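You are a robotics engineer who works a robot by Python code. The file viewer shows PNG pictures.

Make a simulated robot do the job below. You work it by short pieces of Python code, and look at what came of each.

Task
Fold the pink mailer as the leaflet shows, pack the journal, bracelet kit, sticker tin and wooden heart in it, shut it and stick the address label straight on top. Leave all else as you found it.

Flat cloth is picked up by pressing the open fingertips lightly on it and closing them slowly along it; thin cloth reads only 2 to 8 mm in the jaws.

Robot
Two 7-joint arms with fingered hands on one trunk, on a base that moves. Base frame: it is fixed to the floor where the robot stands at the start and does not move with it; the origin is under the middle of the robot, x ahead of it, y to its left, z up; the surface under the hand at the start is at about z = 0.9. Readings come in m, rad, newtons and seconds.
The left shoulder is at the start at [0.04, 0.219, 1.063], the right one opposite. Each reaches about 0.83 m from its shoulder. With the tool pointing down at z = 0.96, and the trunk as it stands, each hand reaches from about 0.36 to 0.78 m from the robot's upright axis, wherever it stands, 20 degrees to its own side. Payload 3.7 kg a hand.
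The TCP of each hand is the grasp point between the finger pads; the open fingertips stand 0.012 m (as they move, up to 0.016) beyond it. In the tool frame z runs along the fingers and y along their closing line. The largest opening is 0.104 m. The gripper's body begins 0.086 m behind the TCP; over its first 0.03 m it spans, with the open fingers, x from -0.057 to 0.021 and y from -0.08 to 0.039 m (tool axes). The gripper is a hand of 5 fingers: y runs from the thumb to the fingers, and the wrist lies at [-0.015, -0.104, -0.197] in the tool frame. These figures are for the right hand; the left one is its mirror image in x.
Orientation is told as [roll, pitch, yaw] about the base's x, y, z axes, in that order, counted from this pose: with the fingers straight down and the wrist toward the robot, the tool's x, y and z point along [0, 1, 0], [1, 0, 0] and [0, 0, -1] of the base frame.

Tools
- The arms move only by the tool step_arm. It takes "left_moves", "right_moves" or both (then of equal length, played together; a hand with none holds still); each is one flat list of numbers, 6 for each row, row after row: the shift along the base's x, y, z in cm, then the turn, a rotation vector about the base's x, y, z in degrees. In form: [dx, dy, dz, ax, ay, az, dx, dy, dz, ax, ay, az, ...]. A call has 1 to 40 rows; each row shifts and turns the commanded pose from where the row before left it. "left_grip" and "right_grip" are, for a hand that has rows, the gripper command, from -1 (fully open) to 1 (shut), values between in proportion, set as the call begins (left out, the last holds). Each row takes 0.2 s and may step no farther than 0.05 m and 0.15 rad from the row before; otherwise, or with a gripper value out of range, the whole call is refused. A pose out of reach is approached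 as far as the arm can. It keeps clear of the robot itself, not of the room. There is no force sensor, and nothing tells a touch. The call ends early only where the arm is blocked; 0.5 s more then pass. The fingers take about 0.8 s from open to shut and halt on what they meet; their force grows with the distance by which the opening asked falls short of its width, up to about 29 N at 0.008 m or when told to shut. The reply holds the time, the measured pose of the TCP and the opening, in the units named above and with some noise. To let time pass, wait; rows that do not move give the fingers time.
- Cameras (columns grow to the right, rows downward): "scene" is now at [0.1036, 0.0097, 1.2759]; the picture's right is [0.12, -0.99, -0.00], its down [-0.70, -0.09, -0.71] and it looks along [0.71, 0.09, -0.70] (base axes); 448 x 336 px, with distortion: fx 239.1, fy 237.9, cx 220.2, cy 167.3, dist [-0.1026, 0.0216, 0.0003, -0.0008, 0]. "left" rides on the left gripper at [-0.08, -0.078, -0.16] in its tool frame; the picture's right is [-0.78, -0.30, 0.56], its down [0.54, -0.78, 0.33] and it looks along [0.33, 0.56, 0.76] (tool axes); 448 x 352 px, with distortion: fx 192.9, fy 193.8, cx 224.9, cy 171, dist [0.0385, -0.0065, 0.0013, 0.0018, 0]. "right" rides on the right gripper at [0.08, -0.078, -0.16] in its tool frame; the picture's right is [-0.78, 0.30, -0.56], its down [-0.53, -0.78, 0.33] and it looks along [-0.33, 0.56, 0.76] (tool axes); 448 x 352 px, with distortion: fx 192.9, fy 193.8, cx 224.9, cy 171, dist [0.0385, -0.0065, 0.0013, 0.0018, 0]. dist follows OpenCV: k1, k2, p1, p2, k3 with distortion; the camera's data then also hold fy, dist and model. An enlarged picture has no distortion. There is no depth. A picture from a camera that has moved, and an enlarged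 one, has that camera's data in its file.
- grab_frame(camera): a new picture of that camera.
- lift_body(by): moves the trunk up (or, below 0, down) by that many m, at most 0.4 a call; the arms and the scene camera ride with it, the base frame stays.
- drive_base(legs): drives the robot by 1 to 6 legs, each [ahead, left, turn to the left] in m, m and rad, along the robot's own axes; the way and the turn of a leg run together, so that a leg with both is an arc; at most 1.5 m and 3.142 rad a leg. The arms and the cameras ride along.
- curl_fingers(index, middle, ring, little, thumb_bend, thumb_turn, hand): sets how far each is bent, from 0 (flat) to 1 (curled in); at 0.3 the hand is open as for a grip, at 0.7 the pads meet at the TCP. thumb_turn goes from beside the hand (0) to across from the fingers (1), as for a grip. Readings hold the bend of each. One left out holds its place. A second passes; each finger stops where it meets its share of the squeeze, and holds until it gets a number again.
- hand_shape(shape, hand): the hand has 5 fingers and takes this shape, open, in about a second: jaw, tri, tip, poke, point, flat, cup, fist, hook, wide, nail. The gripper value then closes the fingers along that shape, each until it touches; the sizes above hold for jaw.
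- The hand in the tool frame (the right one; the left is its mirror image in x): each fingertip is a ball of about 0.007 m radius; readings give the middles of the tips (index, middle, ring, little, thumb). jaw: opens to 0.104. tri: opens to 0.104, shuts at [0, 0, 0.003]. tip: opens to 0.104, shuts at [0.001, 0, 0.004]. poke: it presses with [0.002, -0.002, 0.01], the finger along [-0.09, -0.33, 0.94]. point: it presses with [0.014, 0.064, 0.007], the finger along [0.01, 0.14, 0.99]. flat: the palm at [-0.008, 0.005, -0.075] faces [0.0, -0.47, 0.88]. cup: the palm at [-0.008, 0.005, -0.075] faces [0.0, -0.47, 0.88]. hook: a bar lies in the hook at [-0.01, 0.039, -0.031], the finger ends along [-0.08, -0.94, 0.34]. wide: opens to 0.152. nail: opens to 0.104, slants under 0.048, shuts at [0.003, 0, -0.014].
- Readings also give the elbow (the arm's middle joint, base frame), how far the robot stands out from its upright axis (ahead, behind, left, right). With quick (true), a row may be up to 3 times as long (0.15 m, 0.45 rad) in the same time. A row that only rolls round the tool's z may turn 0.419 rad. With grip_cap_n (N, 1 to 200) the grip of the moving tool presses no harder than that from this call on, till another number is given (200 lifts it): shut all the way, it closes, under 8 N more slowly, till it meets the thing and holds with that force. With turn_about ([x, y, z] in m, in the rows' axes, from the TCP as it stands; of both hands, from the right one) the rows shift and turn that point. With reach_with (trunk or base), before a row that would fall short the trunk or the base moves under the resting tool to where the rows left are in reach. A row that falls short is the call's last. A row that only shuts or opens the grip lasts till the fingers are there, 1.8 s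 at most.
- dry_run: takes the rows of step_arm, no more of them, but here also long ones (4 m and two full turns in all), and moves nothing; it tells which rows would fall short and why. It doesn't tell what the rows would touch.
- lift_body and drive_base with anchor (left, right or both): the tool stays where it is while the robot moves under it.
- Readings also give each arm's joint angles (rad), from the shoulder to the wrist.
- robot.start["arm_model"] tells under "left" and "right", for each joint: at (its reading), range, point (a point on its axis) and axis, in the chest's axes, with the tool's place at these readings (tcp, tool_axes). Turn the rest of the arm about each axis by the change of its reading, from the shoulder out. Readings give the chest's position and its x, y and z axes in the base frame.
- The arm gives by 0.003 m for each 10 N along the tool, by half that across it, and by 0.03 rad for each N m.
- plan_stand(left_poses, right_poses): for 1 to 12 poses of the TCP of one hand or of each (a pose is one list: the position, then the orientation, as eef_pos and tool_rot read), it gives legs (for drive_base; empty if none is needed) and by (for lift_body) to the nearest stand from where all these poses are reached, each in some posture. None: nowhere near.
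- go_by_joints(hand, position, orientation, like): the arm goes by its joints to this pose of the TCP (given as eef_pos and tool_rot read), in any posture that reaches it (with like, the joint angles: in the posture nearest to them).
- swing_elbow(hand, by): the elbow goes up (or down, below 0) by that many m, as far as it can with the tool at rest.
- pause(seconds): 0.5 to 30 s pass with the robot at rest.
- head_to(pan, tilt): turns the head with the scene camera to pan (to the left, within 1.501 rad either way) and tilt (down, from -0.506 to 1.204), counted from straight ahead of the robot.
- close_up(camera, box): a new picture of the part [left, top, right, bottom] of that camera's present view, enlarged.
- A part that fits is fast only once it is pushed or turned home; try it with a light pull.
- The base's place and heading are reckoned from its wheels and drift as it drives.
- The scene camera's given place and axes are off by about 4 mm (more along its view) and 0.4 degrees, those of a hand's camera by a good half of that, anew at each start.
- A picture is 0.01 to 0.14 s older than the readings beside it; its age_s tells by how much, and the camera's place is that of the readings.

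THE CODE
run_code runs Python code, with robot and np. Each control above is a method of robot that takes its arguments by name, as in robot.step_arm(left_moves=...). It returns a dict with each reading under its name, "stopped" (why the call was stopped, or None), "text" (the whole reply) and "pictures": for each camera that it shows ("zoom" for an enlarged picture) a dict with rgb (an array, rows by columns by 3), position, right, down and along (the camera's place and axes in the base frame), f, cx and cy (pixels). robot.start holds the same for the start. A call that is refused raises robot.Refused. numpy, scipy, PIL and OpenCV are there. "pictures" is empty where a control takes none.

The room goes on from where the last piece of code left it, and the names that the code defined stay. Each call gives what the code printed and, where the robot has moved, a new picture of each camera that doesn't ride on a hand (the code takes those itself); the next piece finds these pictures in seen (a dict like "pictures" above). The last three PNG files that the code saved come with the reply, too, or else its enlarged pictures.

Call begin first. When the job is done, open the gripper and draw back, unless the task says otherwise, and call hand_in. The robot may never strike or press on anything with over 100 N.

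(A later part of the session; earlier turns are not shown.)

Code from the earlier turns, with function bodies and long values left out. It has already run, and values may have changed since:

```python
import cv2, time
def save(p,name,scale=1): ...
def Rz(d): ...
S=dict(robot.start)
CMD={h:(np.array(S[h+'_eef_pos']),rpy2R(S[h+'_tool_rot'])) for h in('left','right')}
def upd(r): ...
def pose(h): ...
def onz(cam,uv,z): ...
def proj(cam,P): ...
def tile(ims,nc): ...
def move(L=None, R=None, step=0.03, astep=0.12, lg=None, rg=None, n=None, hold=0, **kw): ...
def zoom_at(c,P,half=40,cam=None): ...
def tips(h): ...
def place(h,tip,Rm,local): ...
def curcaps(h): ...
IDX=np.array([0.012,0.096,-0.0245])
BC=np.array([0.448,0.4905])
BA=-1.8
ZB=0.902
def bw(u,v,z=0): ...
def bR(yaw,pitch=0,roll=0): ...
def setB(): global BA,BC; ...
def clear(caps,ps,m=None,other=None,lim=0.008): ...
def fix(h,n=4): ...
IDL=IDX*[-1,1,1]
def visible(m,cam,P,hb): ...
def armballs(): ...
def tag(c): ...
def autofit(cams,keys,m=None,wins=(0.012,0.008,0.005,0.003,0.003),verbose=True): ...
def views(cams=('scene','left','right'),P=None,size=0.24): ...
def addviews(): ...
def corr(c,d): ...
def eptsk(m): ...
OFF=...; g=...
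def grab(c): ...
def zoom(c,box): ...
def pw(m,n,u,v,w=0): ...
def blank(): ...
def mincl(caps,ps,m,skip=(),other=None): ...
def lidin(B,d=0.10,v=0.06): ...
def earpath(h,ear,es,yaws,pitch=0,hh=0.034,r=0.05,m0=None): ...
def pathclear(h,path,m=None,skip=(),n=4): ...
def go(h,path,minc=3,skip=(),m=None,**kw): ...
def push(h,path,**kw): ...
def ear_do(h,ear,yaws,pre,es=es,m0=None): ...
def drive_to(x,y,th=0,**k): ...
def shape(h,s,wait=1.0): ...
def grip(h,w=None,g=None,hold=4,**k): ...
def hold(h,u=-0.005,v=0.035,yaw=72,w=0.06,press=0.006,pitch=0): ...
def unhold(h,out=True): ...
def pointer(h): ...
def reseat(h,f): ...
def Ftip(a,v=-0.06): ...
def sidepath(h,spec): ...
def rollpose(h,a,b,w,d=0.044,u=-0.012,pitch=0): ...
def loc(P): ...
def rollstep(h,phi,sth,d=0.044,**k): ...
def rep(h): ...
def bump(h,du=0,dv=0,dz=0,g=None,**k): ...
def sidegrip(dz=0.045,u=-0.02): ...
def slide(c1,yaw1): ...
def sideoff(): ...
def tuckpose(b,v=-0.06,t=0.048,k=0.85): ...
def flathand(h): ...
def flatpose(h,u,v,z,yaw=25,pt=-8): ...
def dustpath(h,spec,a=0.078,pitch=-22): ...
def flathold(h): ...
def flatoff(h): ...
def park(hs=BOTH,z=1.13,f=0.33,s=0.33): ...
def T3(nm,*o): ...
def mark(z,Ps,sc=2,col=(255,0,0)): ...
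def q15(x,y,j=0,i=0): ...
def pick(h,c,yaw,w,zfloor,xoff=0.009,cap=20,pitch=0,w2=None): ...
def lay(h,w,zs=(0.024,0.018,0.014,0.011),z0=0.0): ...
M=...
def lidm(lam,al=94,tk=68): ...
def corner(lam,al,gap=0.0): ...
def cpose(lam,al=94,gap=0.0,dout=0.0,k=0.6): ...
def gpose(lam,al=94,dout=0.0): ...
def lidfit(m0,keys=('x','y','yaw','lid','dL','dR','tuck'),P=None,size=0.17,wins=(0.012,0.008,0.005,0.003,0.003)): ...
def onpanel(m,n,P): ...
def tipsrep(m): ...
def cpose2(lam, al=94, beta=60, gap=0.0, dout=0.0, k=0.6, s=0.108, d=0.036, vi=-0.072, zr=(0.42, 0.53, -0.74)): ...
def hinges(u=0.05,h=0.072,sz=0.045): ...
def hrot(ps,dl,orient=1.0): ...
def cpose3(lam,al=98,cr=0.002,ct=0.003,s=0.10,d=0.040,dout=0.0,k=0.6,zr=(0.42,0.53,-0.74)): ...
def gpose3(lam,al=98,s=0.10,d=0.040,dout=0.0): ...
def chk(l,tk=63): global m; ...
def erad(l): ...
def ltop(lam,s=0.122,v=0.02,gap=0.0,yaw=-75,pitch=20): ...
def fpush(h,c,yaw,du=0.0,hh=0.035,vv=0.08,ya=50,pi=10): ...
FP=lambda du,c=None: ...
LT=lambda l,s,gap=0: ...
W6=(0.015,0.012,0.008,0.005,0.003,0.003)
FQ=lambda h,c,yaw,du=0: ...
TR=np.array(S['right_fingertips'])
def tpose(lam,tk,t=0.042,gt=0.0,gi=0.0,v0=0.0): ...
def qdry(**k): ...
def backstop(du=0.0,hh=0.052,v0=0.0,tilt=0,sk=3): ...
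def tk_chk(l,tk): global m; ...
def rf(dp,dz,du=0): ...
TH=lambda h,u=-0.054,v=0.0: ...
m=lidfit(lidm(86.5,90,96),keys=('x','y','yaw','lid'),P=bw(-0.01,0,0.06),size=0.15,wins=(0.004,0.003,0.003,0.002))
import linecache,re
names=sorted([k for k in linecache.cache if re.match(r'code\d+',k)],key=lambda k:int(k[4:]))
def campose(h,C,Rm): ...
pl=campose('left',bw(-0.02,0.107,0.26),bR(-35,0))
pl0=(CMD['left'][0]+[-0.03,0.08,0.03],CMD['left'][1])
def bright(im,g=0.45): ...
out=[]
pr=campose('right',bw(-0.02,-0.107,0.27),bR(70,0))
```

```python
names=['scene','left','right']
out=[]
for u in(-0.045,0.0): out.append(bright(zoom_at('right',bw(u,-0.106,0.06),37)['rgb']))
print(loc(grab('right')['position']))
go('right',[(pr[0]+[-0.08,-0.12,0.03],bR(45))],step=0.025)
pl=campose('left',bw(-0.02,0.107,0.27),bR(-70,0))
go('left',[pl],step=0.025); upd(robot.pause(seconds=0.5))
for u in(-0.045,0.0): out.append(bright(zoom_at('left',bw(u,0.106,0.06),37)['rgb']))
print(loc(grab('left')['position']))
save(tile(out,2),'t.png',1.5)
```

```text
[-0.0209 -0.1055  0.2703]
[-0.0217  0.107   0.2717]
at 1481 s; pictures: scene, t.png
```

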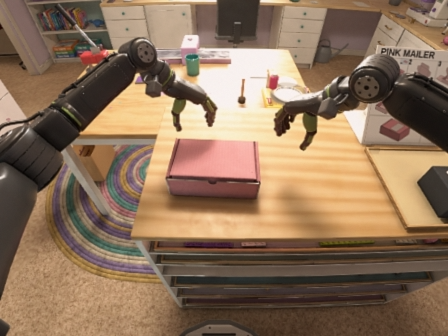

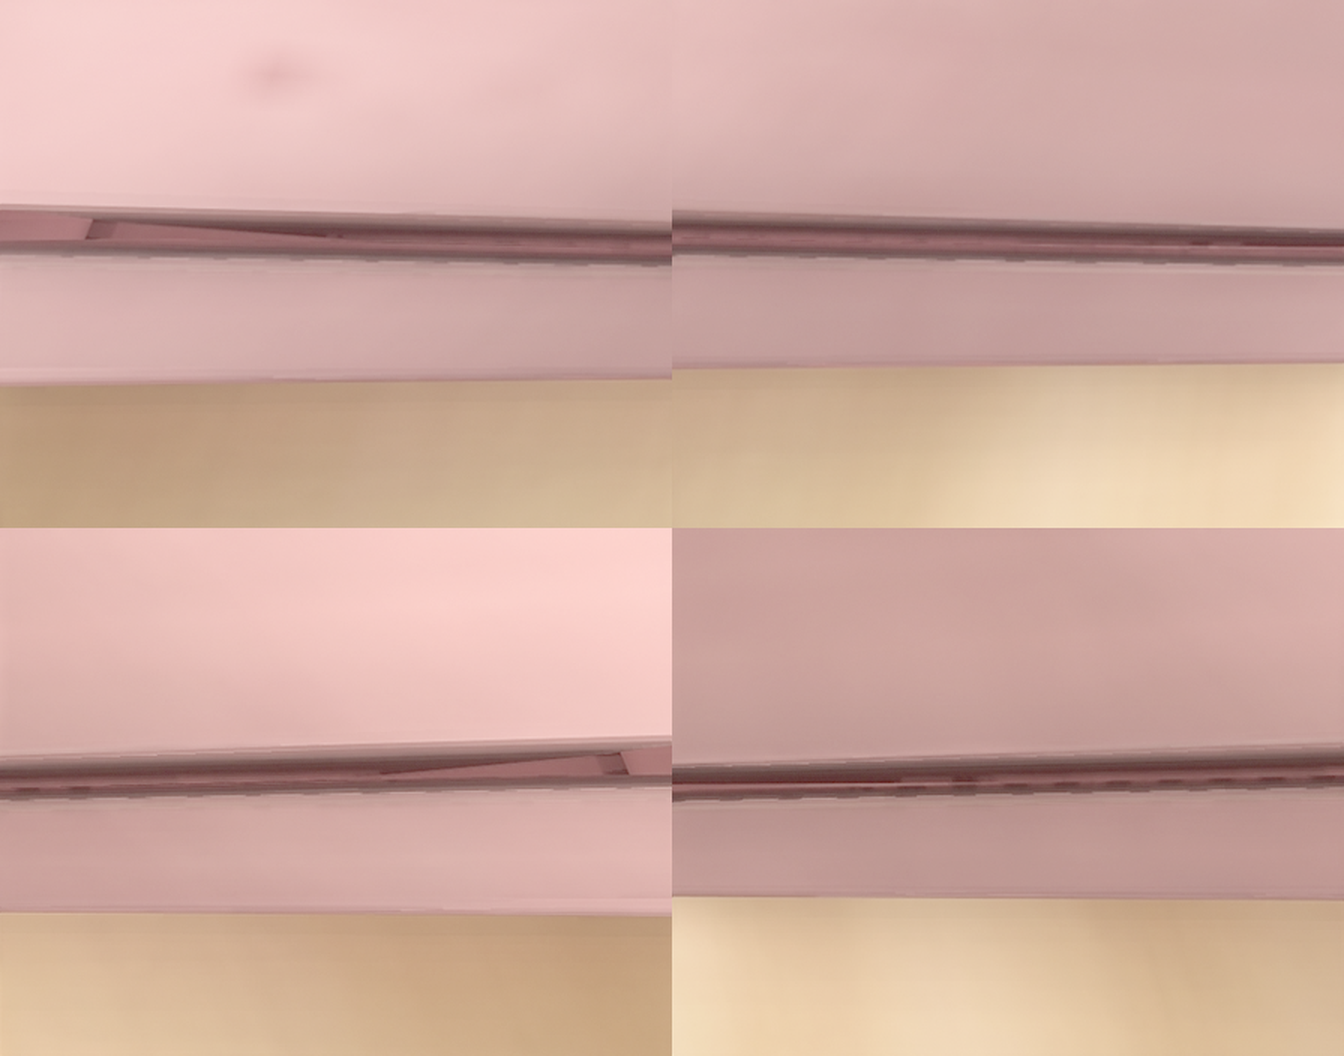

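```python
out=[]
for v in(0.085,0.0):
    pl=campose('left',bw(-0.071,v,0.25),bR(-70,0))
    go('left',[pl],step=0.025); upd(robot.pause(seconds=0.5))
    out.append(bright(zoom_at('left',bw(-0.07,v+0.005,0.06),37)['rgb']))
    print(loc(grab('left')['position']))
pl=campose('left',bw(-0.10,0.10,0.25),bR(-70,0)); go('left',[pl],step=0.025); upd(robot.pause(seconds=0.5))
out.append(bright(zoom_at('left',bw(-0.07,0.10,0.065),37)['rgb']))
out.append(bright(zoom_at('scene',bw(-0.07,0.0,0.065),37)['rgb']))
save(tile(out,2),'t.png',1.5)
```

```text
[-0.0724  0.0856  0.2522]
[-0.071  -0.0013  0.2522]
at 1486 s; pictures: scene, t.png
```

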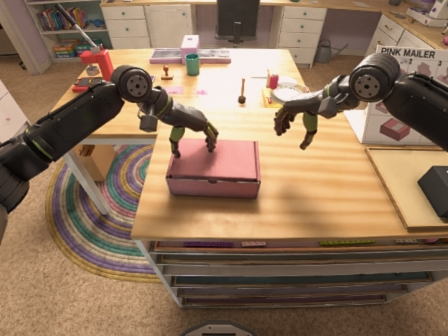

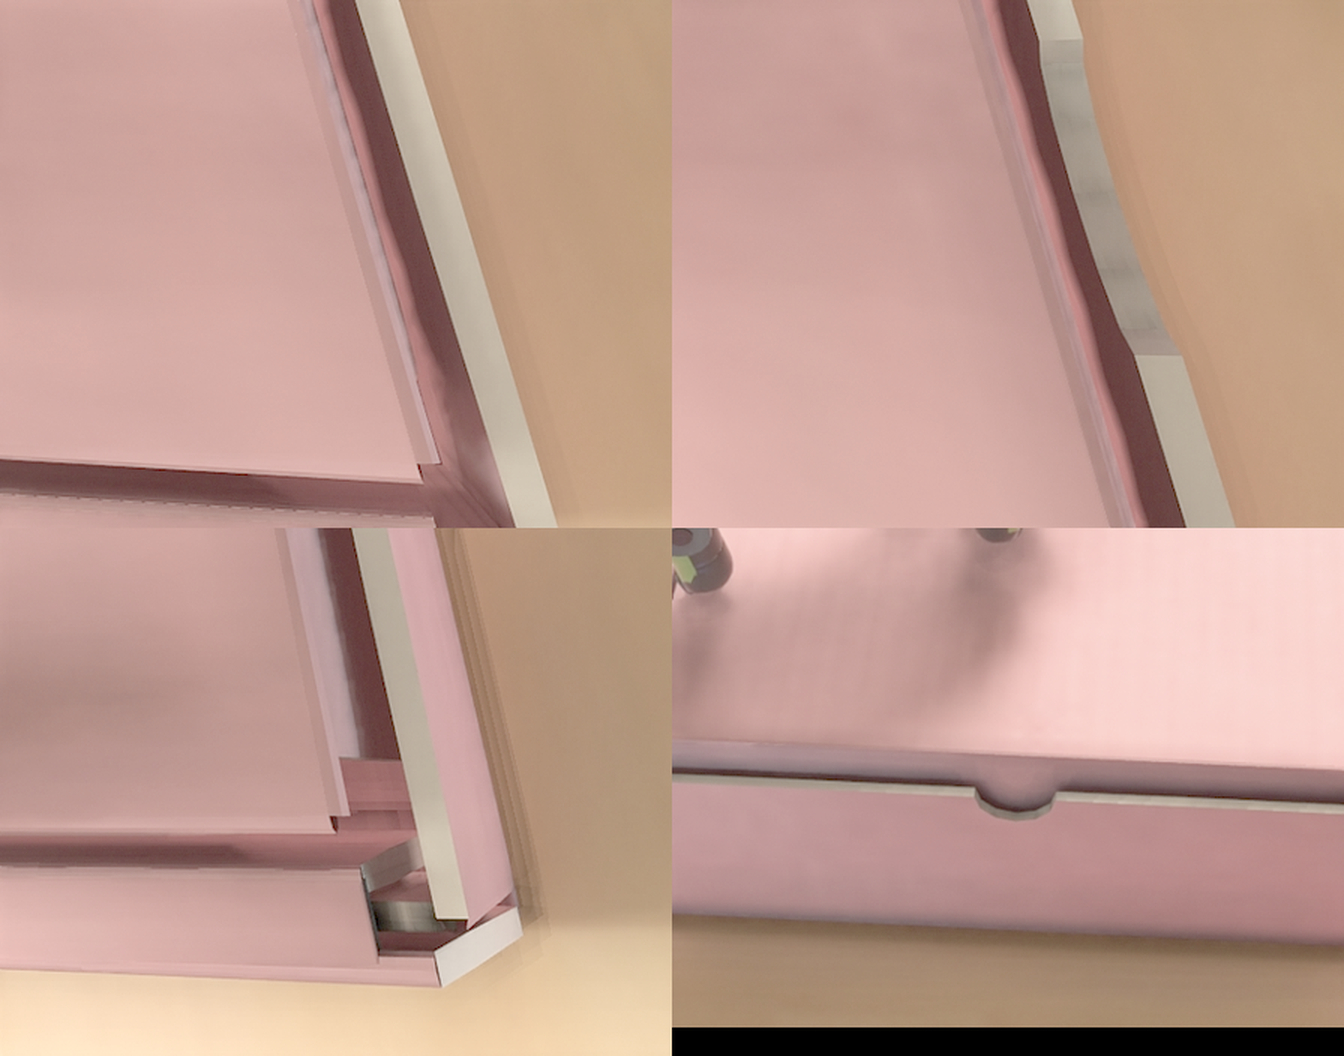

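```python
go('left',[(CMD['left'][0]+[0,0.05,0.04],None),(np.array([0.46,0.72,1.08]),bR(-55))],step=0.025)
print(qdry(R=[TH(0.13),TH(0.09),TH(0.072)]))
Rp2=bR(45,-5)
TH2=lambda h,u=-0.054,v=0.0: place('right',bw(u,v,h),Rp2,TR[4])
print(qdry(R=[TH2(0.13),TH2(0.09),TH2(0.068)]), clear(curcaps('right'),TH2(0.077),lidm(90,90,90),lim=0.012))
go('right',[TH2(0.13,v=-0.05),TH2(0.10)],step=0.025); fix(['right'],3)
for h in(0.088,0.084,0.080,0.077):
    r=move(R=TH2(h),step=0.003); oor=[l for l in r['text'].split('\n') if 'reach' in l]
    upd(robot.pause(seconds=0.5)); e=pose('right')[0]-CMD['right'][0]
    print(h,loc(tips('right')[4]).round(4),(e*1000).round(1),S['right_fingertips'][4],oor)
    if e[2]>0.004: break
V=views(P=bw(-0.03,0,0.07),size=0.15); save(tile([z['rgb'] for z in V],2),'t2.png')
```

```text
(True, 'every row is in reach\n')
(True, 'every row is in reach\n') {'lid:t1': 5, 'lid:t4': -2, 'lid:t2': 7, 'lid:t0': 4, 'tuck:t4': 10}
fix right [ 0.9 -1.4  0.1]
0.088 [-0.0537  0.0029  0.0873] [-0.6  2.5  0.6] [0.0, -0.0319, 0.0045] []
0.084 [-0.0536  0.0021  0.0851] [0.2 2.4 2.3] [0.0, -0.0329, 0.0043] []
  err right [0.2 1.2 6.3] 0.4
0.08 [-0.0529  0.0006  0.086 ] [0.5 1.4 6.1] [-0.0005, -0.0329, 0.0034] []
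at 1499 s; pictures: scene, t2.png
```

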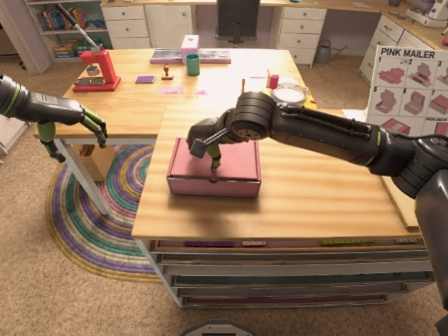

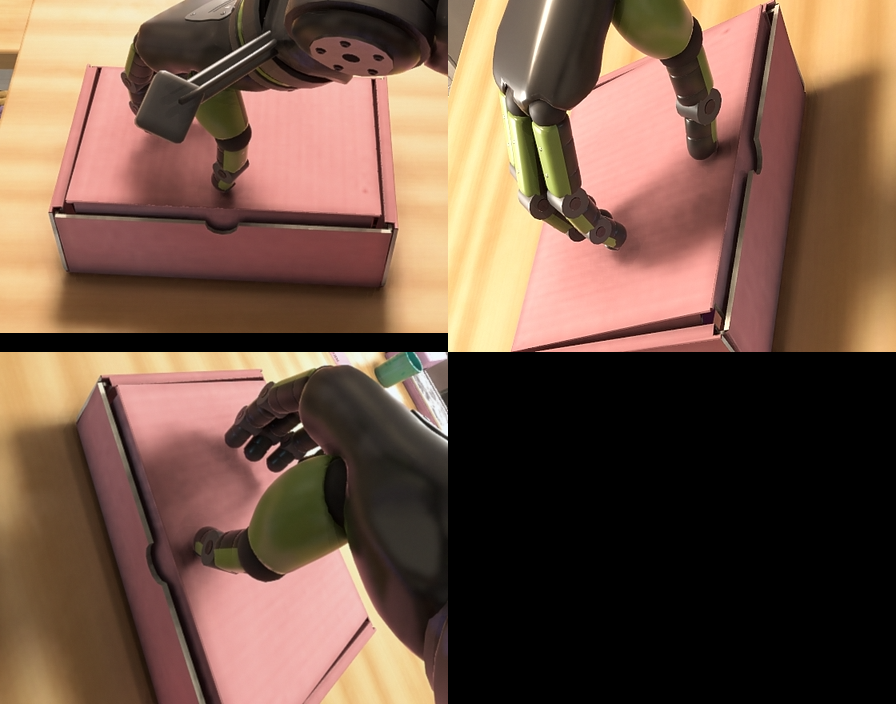

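```python
go('right',[TH2(0.12),(np.array([0.46,0.2,1.07]),bR(45))],step=0.02,minc=-20)
def peek(h,tgts,A,dist=0.19,yaw=45,pitch=-20):
    sg=1 if h=='left' else -1; out=[]; zs=[]
    for tg in tgts:
        T_=bw(*tg); Ap=bw(*A); d=(Ap-T_)/np.linalg.norm(Ap-T_); C=Ap+d*dist
        ps=campose(h,C,bR(-sg*yaw,pitch))
        try: go(h,[ps],step=0.025,minc=8)
        except RuntimeError as e: print(tg,str(e)[:100]); continue
        upd(robot.pause(seconds=0.5)); z=zoom_at(h,Ap,20); zs.append(z)
        im=bright(z['rgb'],0.55).copy(); cv2.putText(im,str(tg),(5,20),0,0.6,(0,0,255),1); out.append(im)
    return out,zs
out,zs=peek('left',[(-0.03,0.098,0.014),(-0.04,0.09,0.014),(-0.04,0.075,0.014),(-0.055,0.08,0.014),(-0.01,0.097,0.014),(-0.055,0.095,0.014)],(-0.068,0.1035,0.071))
save(tile(out,3),'t.png')
```

```text
(-0.03, 0.098, 0.014) clearance (6, 'lid:t4', 0)
(-0.01, 0.097, 0.014) clearance (2, 'sL:t4', 0)
at 1510 s; pictures: scene, t.png
```

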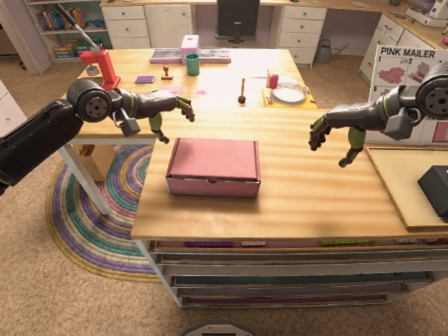

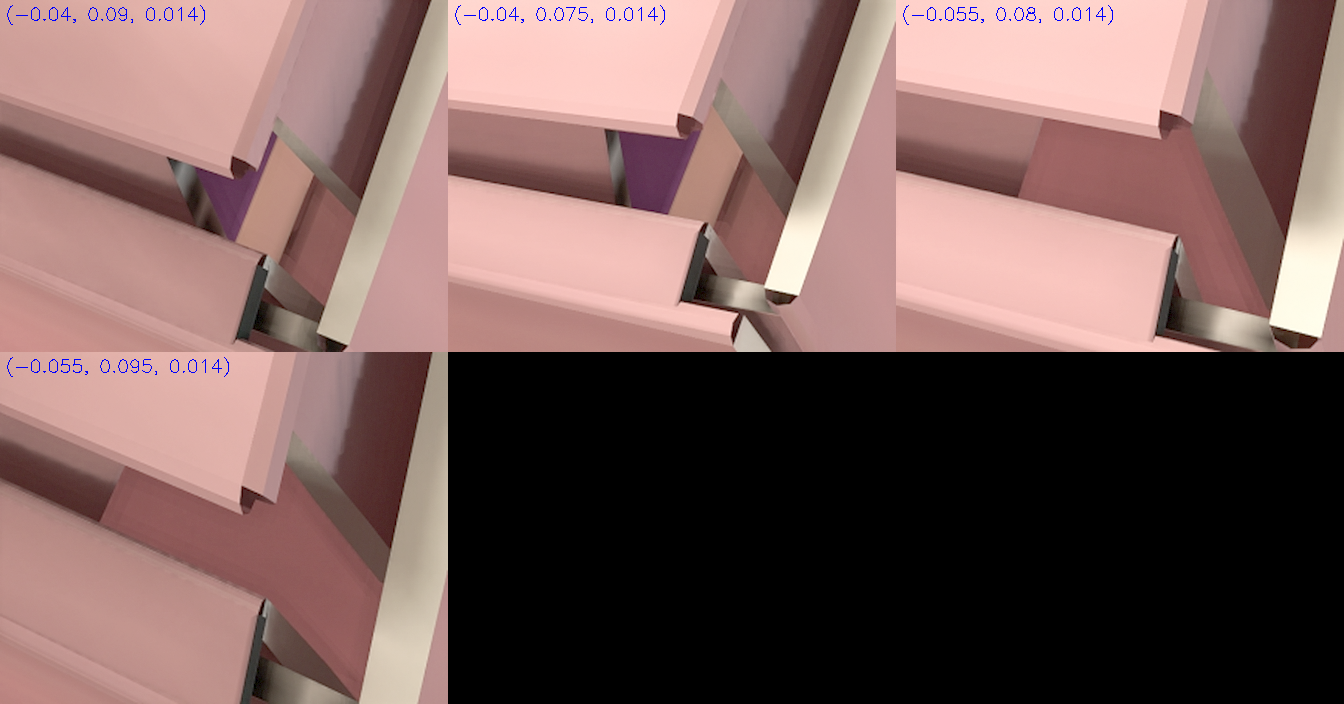

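```python
out,zs=peek('left',[(-0.04,0.097,0.014),(-0.04,0.103,0.014),(-0.033,0.106,0.014)],(-0.069,0.102,0.071),dist=0.22)
go('left',[(np.array([0.44,0.72,1.08]),bR(-55))],step=0.025)
out2,zs2=peek('right',[(-0.035,-0.088,0.014),(-0.035,-0.097,0.014),(-0.033,-0.104,0.014)],(-0.069,-0.102,0.071),dist=0.22)
save(tile(out+out2,3),'t.png')
```

```text
err right [-1.7  3.2 -2. ] 0.1
at 1521 s; pictures: scene, t.png
```

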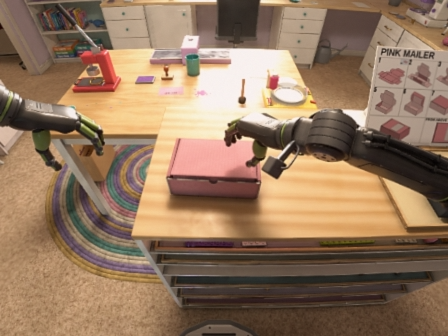

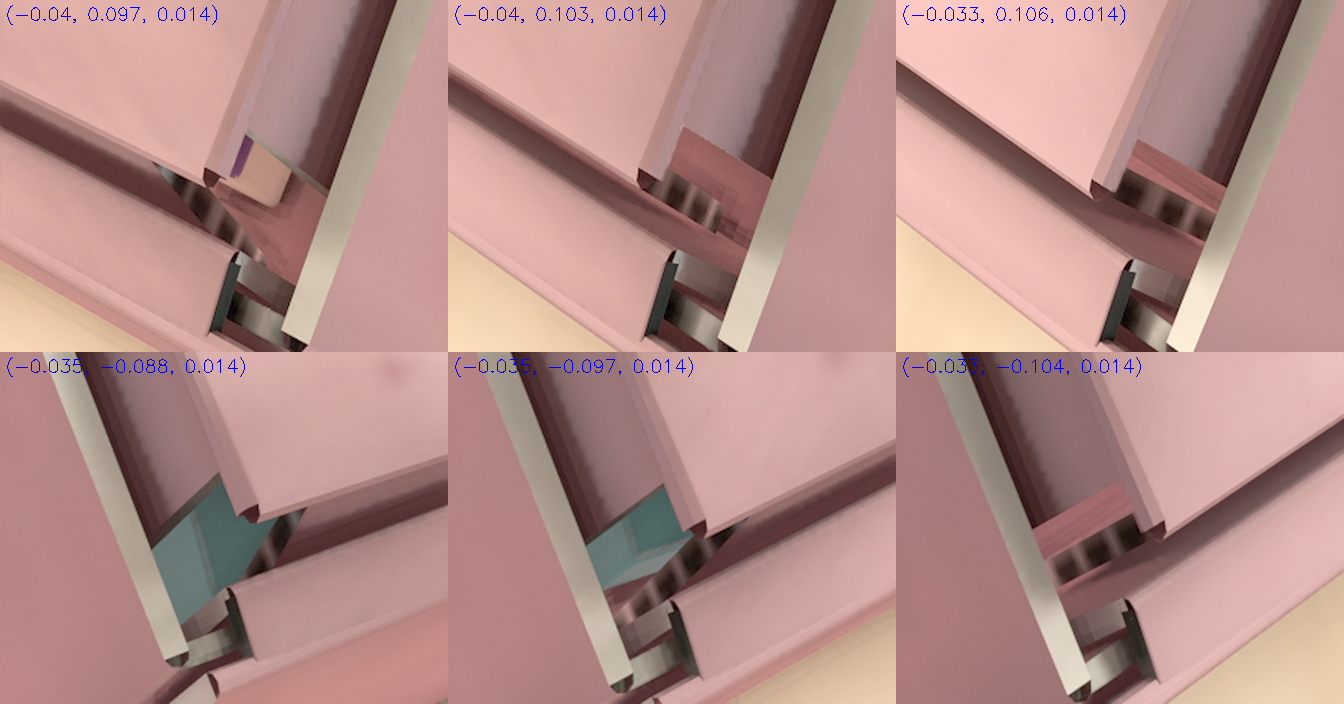

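```python
go('right',[(np.array([0.44,0.18,1.09]),bR(45))],step=0.025)
ps=campose('left',bw(-0.06,0.36,0.078),bR(-75,-50)); print(ps[0])
print(pathclear('left',[ps]),qdry(L=[ps]))
go('left',[(ps[0]+[0,0.02,0.08],ps[1]),ps],step=0.025,minc=10); upd(robot.pause(seconds=0.5))
g=grab('left'); print(loc(g['position']))
zA=zoom_at('left',bw(-0.04,0.11,0.07),40,g); zB=zoom_at('left',bw(0.04,0.11,0.07),40,g); zC=zoom_at('left',bw(0,0.11,0.05),90,g)
save(tile([zA['rgb'],zB['rgb'],zC['rgb']],2),'t.png',1.5)
```

```text
[0.6148 0.6526 0.9369]
(25, 'tab:t4', 0) (False, 'left hand would fall short: row 1 (row 1: the arm is stretched; short by 0.006 m and 0.017 rad; the last pose is in reach with the trunk moved by -0.05 m; with ')
Traceback (most recent call last):
  File "code197", line 4, in <module>
    go('left',[(ps[0]+[0,0.02,0.08],ps[1]),ps],step=0.025,minc=10); upd(robot.pause(seconds=0.5))
    ~~^^^^^^^^^^^^^^^^^^^^^^^^^^^^^^^^^^^^^^^^^^^^^^^^^^^^^^^^^^^^
  File "code65", line 20, in go
    if not ok: raise RuntimeError(buf.getvalue())
               ^^^^^^^^^^^^^^^^^^^^^^^^^^^^^^^^^^
RuntimeError: left hand would fall short: row 2 (row 2: the arm is stretched; short by 0.032 m and 0.0 rad; the last pose is in reach with the trunk moved by -0.05 m; with reach_with the robot looks for a place from which the rows are in reach)
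at 1524 s; pictures: scene
```

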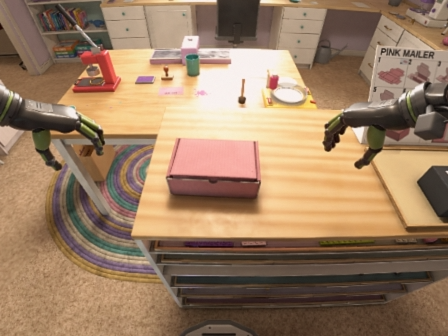

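```python
ps=campose('left',bw(-0.10,0.35,0.080),bR(-65,-48)); print(ps[0])
go('left',[(ps[0]+[0,0.02,0.08],ps[1]),ps],step=0.025,minc=10); upd(robot.pause(seconds=0.5))
g=grab('left'); print(loc(g['position']))
zA=zoom_at('left',bw(-0.04,0.11,0.07),40,g); zB=zoom_at('left',bw(0.04,0.11,0.07),40,g); zC=zoom_at('left',bw(0,0.11,0.05),90,g)
def rect(z,v=0.11,u0=-0.09,u1=0.09,h0=-0.005,h1=0.09,res=0.00015):
    us=np.arange(u1,u0,-res); hs=np.arange(h1,h0,-res); U,H=np.meshgrid(us,hs)
    P=(Rz(BA)@np.c_[U.ravel(),np.full(U.size,v),H.ravel()].T).T+np.r_[BC,ZB]; uv=proj(z,P).astype(np.float32)
    im=cv2.remap(z['rgb'],uv[:,0].reshape(U.shape),uv[:,1].reshape(U.shape),cv2.INTER_CUBIC)
    for h in np.arange(0,h1,0.01):
        r_=int((h1-h)/res); im[r_,::8]=(0,0,255); cv2.putText(im,'%.2f'%h,(2,r_-2),0,0.45,(0,0,200),1)
    return im
save(tile([zA['rgb'],zB['rgb']],2),'t.png',1.5); save(rect(zC),'t2.png')
```

```text
[0.5984 0.6683 0.9329]
[-0.1035  0.3498  0.0817]
at 1528 s; pictures: scene, t.png, t2.png
```

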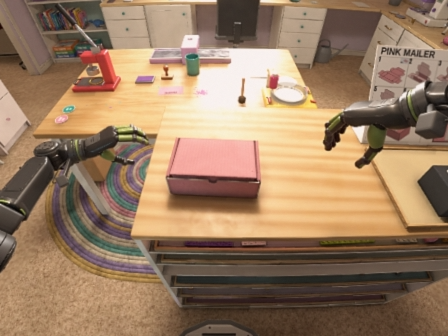

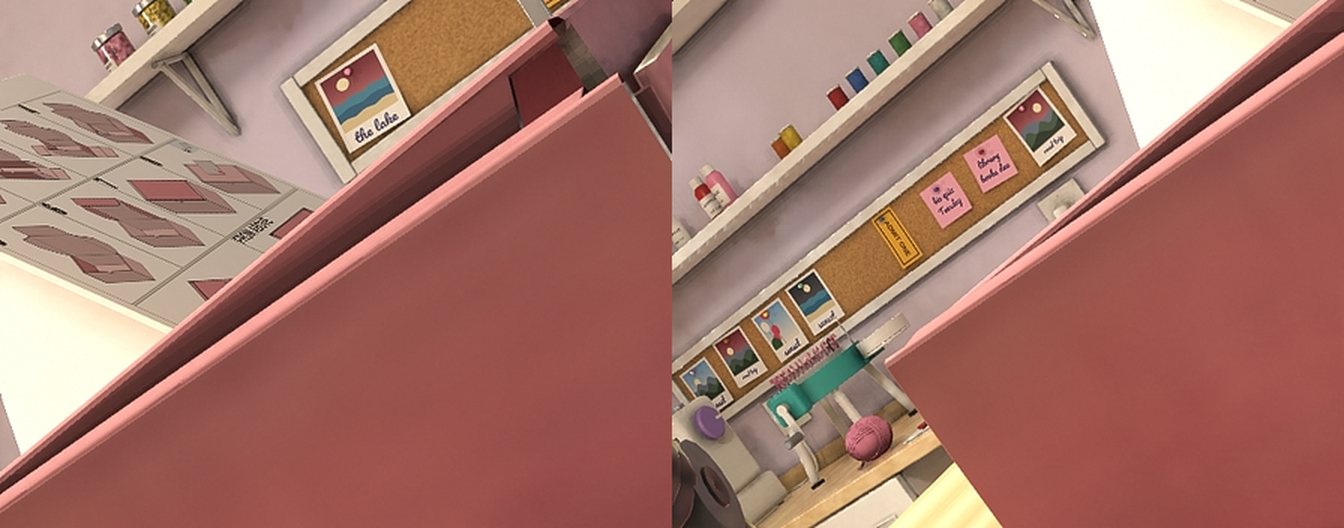

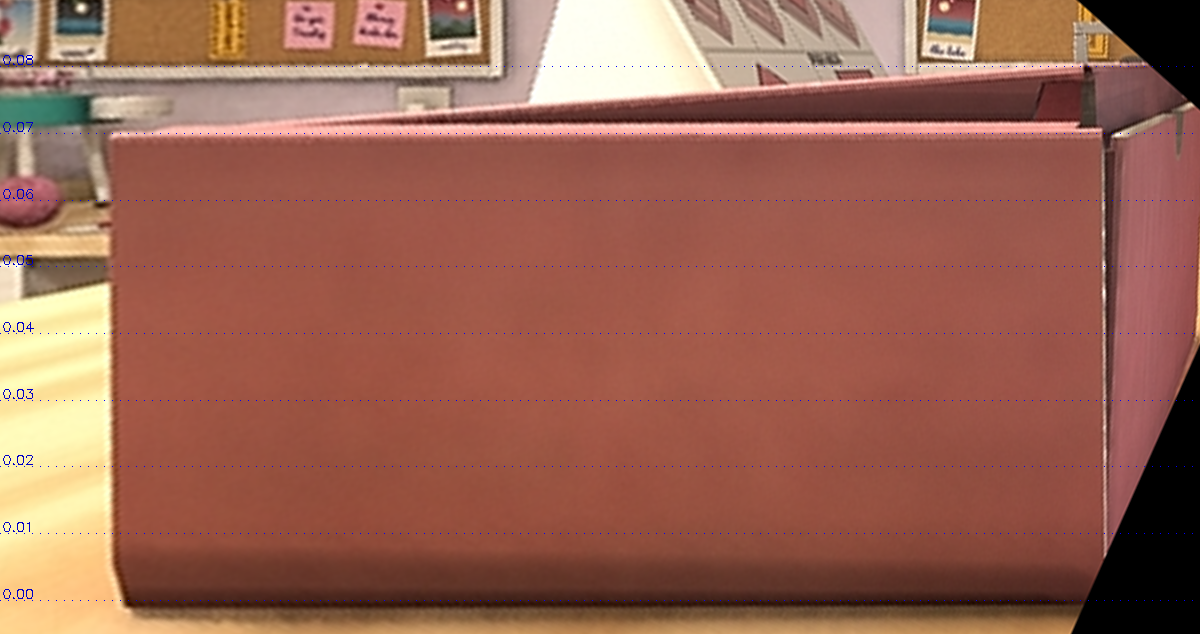

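```python
go('left',[(CMD['left'][0]+[-0.05,0.03,0.12],None),(np.array([0.44,0.72,1.08]),bR(-55))],step=0.025)
out,zs=peek('left',[(-0.02,0.0975,0.016),(0.0,0.0975,0.016),(0.025,0.0975,0.016)],(-0.069,0.0998,0.073),dist=0.25,yaw=40,pitch=-30)
go('left',[(np.array([0.44,0.72,1.10]),bR(-55))],step=0.025)
out2,zs2=peek('right',[(-0.02,-0.0985,0.016),(0.0,-0.0985,0.016),(0.02,-0.0985,0.016)],(-0.069,-0.0998,0.073),dist=0.25,yaw=40,pitch=-30)
save(tile(out+out2,3),'t.png')
```

```text
err left [-0.7  1.7 -3.6] 0.2
at 1545 s; pictures: scene, t.png
```

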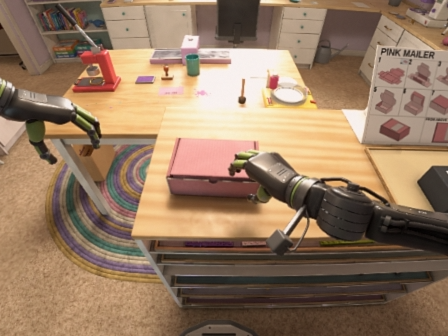

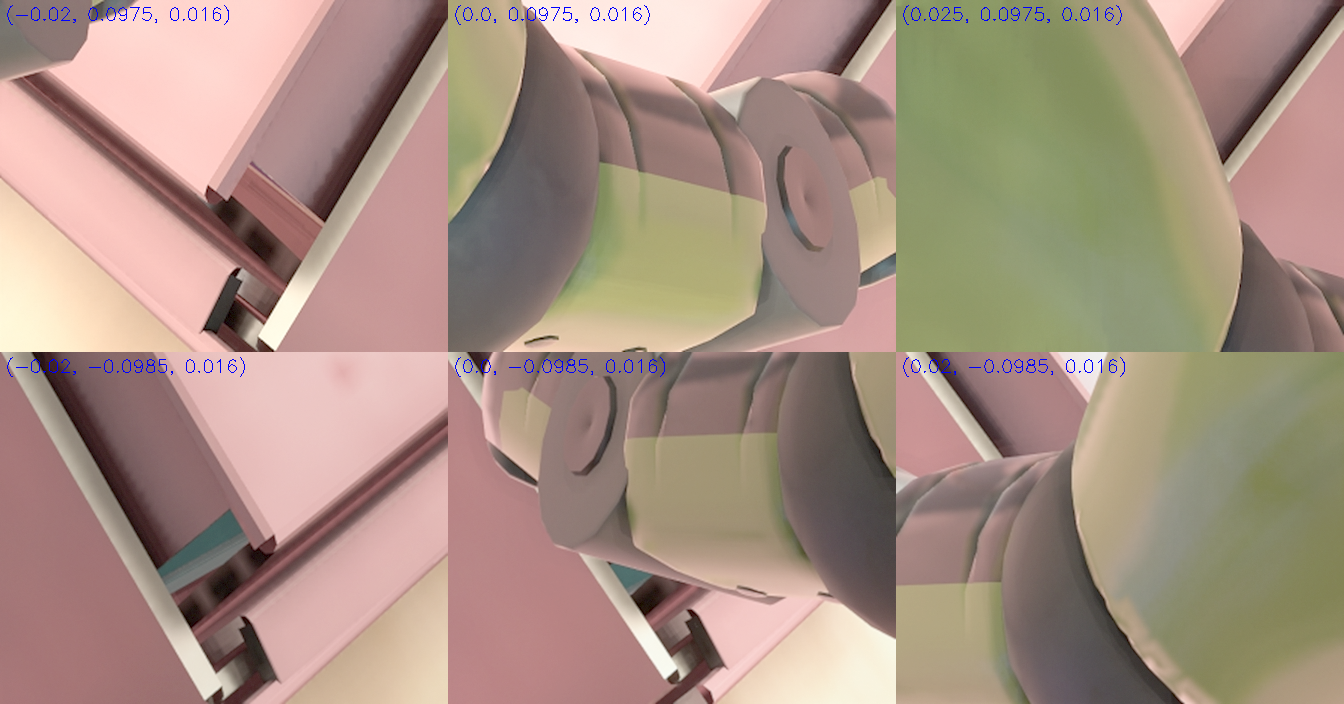

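```python
out2,zs2=peek('right',[(-0.03,-0.093,0.016),(-0.03,-0.099,0.016),(-0.015,-0.101,0.016),(0.0,-0.099,0.016),(0.0,-0.102,0.016),(0.018,-0.101,0.016)],(-0.069,-0.1,0.073),dist=0.25,yaw=62,pitch=-25)
for z in zs2: print(loc(z['position']).round(4))
save(tile(out2,3),'t.png')
```

```text
[-0.2094 -0.1248  0.2793]
[-0.21   -0.1028  0.2796]
[-0.2432 -0.0952  0.2554]
[-0.2642 -0.1017  0.2344]
[-0.2637 -0.0929  0.2339]
[-0.2795 -0.0967  0.2096]
at 1553 s; pictures: scene, t.png
```

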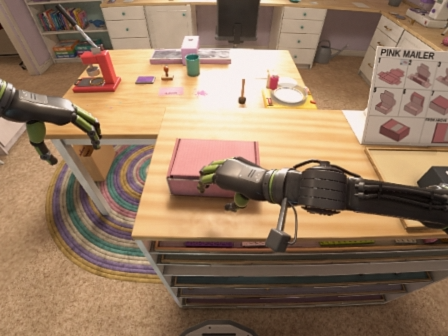

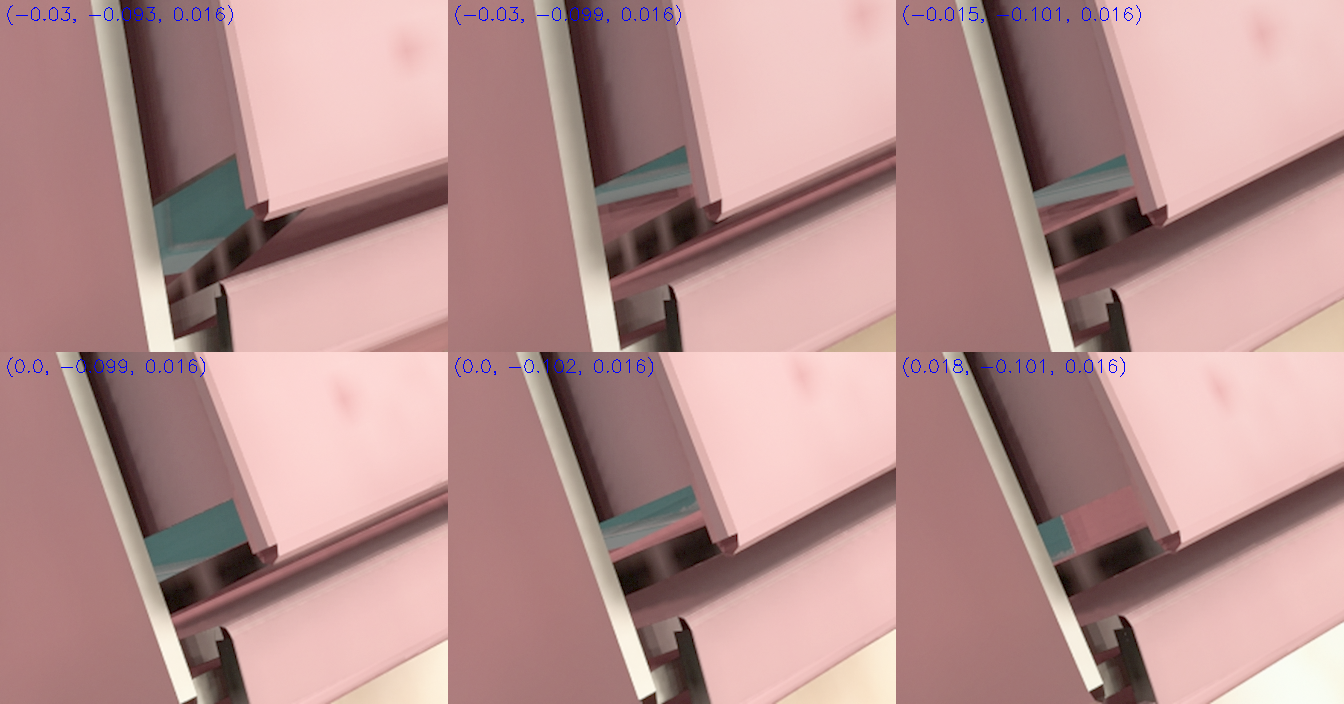

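```python
def onh(z,px,h): return loc(onz(z,np.array(px,float),ZB+h)[0])
print('kit front-right top corner',onh(zs2[0],(168,252),0.0145).round(4),' lid corner',onh(zs2[0],(262,205),0.079).round(4))
print('kit right edge',onh(zs2[1],(640-448,172),0.0145).round(4),onh(zs2[4],(650-448,517-352),0.0145).round(4),'rear',onh(zs2[5],(1067-896,535-352),0.0145).round(4))
go('right',[(CMD['right'][0]+[0,-0.03,0.05],None),(np.array([0.44,0.10,1.10]),bR(45))],step=0.025)
out,zs=peek('left',[(-0.038,0.094,0.016),(0.0,0.096,0.016),(0.025,0.096,0.016)],(-0.069,0.1,0.073),dist=0.25,yaw=62,pitch=-25)
save(tile(out,3),'t.png')
```

```text
kit front-right top corner [-0.0386 -0.0978  0.0145]  lid corner [-0.07   -0.1032  0.079 ]
kit right edge [-0.0339 -0.0966  0.0145] [-0.003  -0.0999  0.0145] rear [ 0.0092 -0.0993  0.0145]
at 1564 s; pictures: scene, t.png
```

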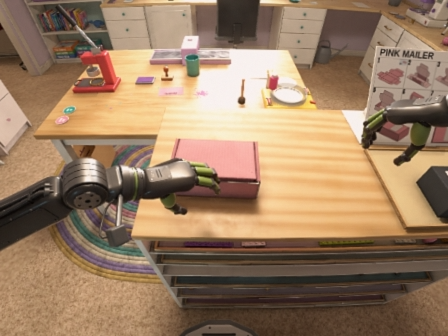

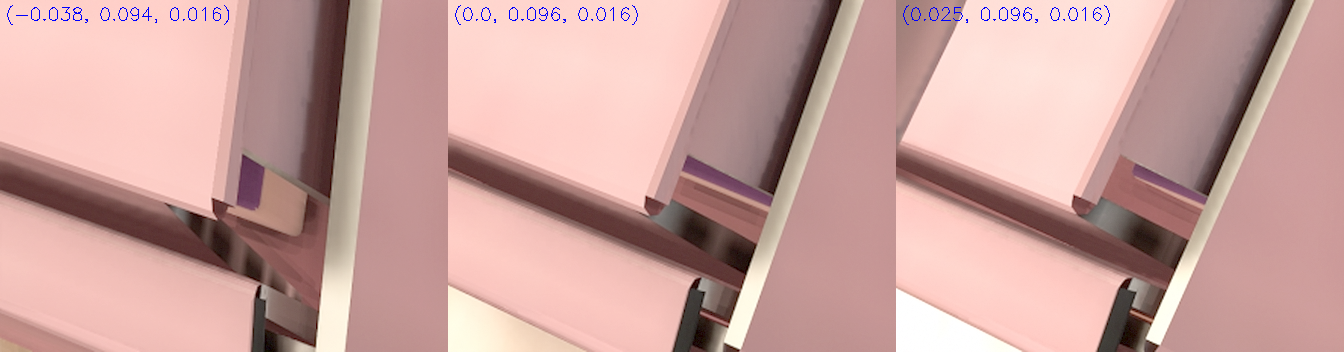

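```python
print('journal corner',onh(zs[0],(258,208),0.016).round(4),'lid corner',onh(zs[0],(222,202),0.079).round(4),'edge',onh(zs[1],(730-448,186),0.016).round(4),'rear corner',onh(zs[2],(1134-896,177),0.016).round(4))
go('left',[(CMD['left'][0]+[0,0.05,0.05],None),(np.array([0.48,0.76,1.04]),bR(-70))],step=0.025)
pointer('left'); upd(robot.pause(seconds=2))
def tap(v,run=0.05,over=0.028):
    Rm=bR(-85,-8); ev=Rz(BA)@np.array([0,1,0.])
    a=place('left',bw(-0.003,0.1125+0.0075+run,0.038),Rm,IDL)
    go('left',[(a[0]+[0,0,0.04],Rm),a],step=0.025,minc=8); upd(robot.pause(seconds=0.5))
    d=v*0.2; n=int(round((run+over)/d)); ds=[d]*n+[d*0.5,d*0.15]
    rows=[]
    for x in ds: rows+=list(-ev*x*100)+[0,0,0]
    r=upd(robot.step_arm(left_moves=[float(x) for x in rows])); CMD['left']=(a[0]-ev*sum(ds),Rm)
    move(L=(CMD['left'][0]+ev*0.04+[0,0,0.01],None),step=0.015); move(L=(CMD['left'][0]+ev*0.04+[-0.04,0,0.10],None),step=0.025)
    M['y']-=sum(ds)-run; setB(); return sum(ds)-run
print(tap(0.11))
def refit():
    global m
    m=lidfit(dict(M),keys=('x','y','yaw'),P=bw(-0.01,0,0.06),size=0.17,wins=W6); M.update({k:m[k] for k in('x','y','yaw')}); setB()
refit()
```

```text
journal corner [-0.0418  0.0953  0.016 ] lid corner [-0.0722  0.1021  0.079 ] edge [-0.0099  0.0946  0.016 ] rear corner [0.0224 0.0953 0.016 ]
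[[-0.0118, 0.0956, -0.024], [0.0099, -0.0197, -0.039], [0.0234, -0.0187, -0.0528], [0.0399, -0.0224, -0.0501], [-0.0346, 0.0383, -0.0434]]
0.05230000000000001
{'x': 0.5376, 'y': 0.3848, 'yaw': -2.8} n 349 med 0.61
lean 86.9
at 1582 s; pictures: scene, t.png
```

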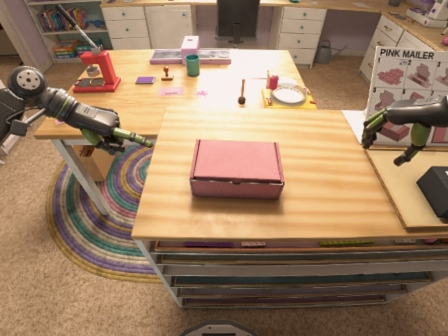

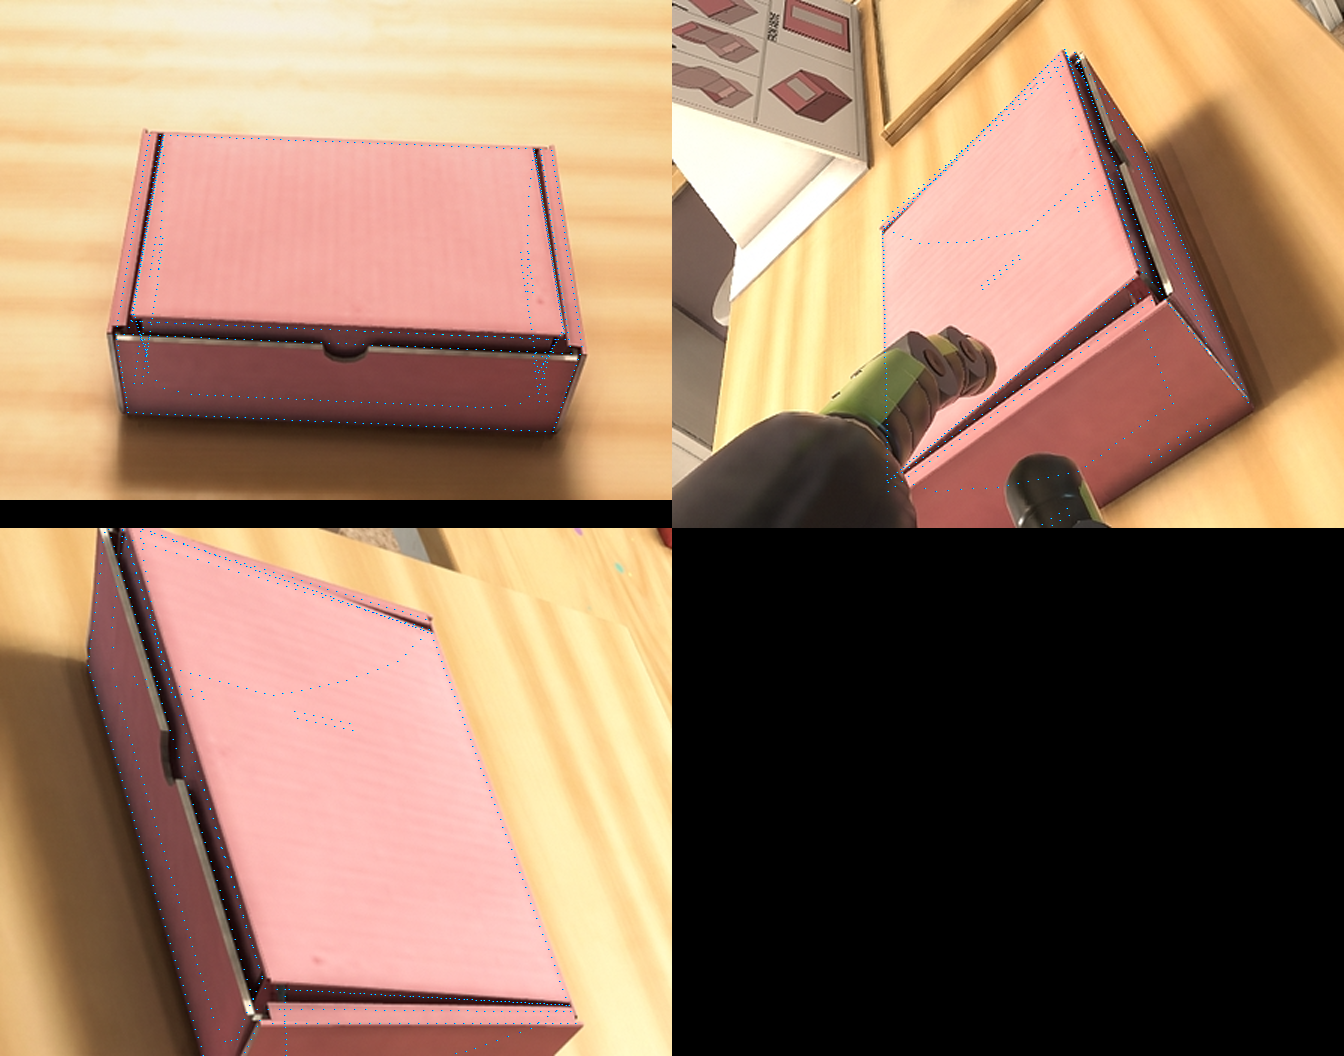

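```python
def peek2():
    global zs,zs2
    o1,zs=peek('left',[(-0.038,0.094,0.016),(0.02,0.096,0.016)],(-0.069,0.1,0.073),dist=0.25,yaw=62,pitch=-25)
    go('left',[(CMD['left'][0]+[0,0.08,0.04],None),(np.array([0.46,M['y']+0.30,1.08]),bR(-60))],step=0.03)
    o2,zs2=peek('right',[(-0.03,-0.093,0.016),(0.005,-0.099,0.016)],(-0.069,-0.1,0.073),dist=0.25,yaw=62,pitch=-25)
    go('right',[(CMD['right'][0]+[0,-0.06,0.05],None),(np.array([0.45,M['y']-0.26,1.10]),bR(45))],step=0.03)
    save(tile(o1+o2,2),'t.png')
peek2()
```

```text
at 1597 s; pictures: scene, t.png
```

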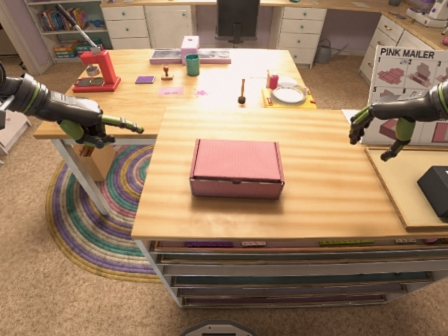

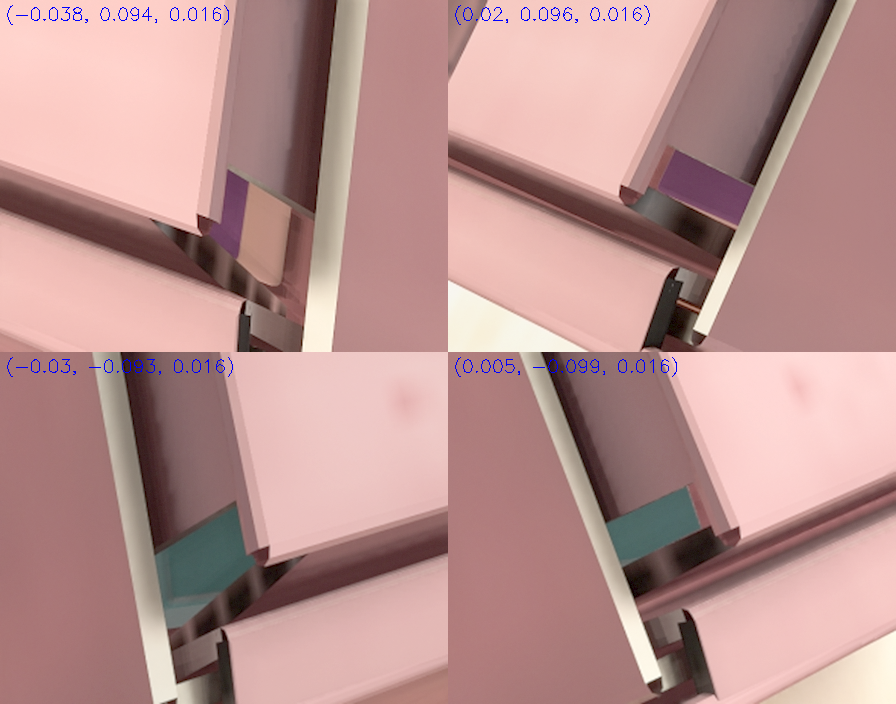

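```python
print('journal corner',onh(zs[0],(239,256),0.016).round(4),'lid corner',onh(zs[0],(207,218),0.079).round(4))
print('journal rear corner',onh(zs[1],(659-448,188),0.016).round(4),'lid corner',onh(zs[1],(631-448,190),0.079).round(4))
print('kit front-right top corner',onh(zs2[0],(171,603-352),0.0145).round(4),' lid corner',onh(zs2[0],(260,550-352),0.079).round(4))
print('kit rear edge',onh(zs2[1],(699-448,526-352),0.0145).round(4),' lid corner',onh(zs2[1],(729-448,530-352),0.079).round(4))
```

```text
journal corner [-0.0399  0.1005  0.016 ] lid corner [-0.0702  0.1037  0.079 ]
journal rear corner [0.0239 0.0977 0.016 ] lid corner [-0.0724  0.1022  0.079 ]
kit front-right top corner [-0.0383 -0.097   0.0145]  lid corner [-0.0703 -0.1026  0.079 ]
kit rear edge [ 0.0108 -0.0989  0.0145]  lid corner [-0.0698 -0.1014  0.079 ]
at 1597 s; pictures: none, as the robot has not moved
```

```python
go('right',[(np.array([0.48,0.08,1.05]),bR(70))],step=0.025)
pointer('right'); upd(robot.pause(seconds=2))
def tap(v,h='left',run=0.05,over=0.028,u=-0.003):
    s=1 if h=='left' else -1; Rm=bR(-85*s,-8); ev=s*Rz(BA)@np.array([0,1,0.]); K='L' if s>0 else 'R'
    a=place(h,bw(u,s*(0.1125+0.0075+run),0.038),Rm,IDL if s>0 else IDX)
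    go(h,[(a[0]+[0,0,0.04],Rm),a],step=0.025,minc=8); upd(robot.pause(seconds=0.5))
    d=v*0.2; n=int(np.ceil((run+over)/d)); ds=[d]*n+[d*0.4,d*0.1]
    ok,t=qdry(**{K:(a[0]-ev*sum(ds),Rm)})
    if not ok: raise RuntimeError(t)
    rows=[]
    for x in ds: rows+=list(-ev*x*100)+[0,0,0]
    r=upd(robot.step_arm(**{h+'_moves':[float(x) for x in rows]})); CMD[h]=(a[0]-ev*sum(ds),Rm)
    move(**{K:(CMD[h][0]+ev*0.04+[0,0,0.01],None)},step=0.015); move(**{K:(CMD[h][0]+ev*0.04+[-0.04,0,0.10],None)},step=0.025)
    M['y']-=s*(sum(ds)-run+0.004); setB(); return sum(ds)-run
go('left',[(np.array([0.46,0.76,1.08]),bR(-60))],step=0.03)
print(tap(0.125,'right',over=0.024)); refit(); peek2()
```

```text
[[0.0117, 0.0966, -0.0234], [-0.0084, -0.02, -0.0395], [-0.0238, -0.0163, -0.0563], [-0.0395, -0.0178, -0.0591], [0.0281, 0.0368, -0.0377]]
0.037500000000000006
{'x': 0.5399, 'y': 0.4289, 'yaw': -3.1} n 356 med 0.78
lean 86.9
  err left [ 1.  -2.4 -4.5] 0.4
  err right [ 2.1  2.1 -3.2] 0.2
at 1633 s; pictures: scene, t.png
```

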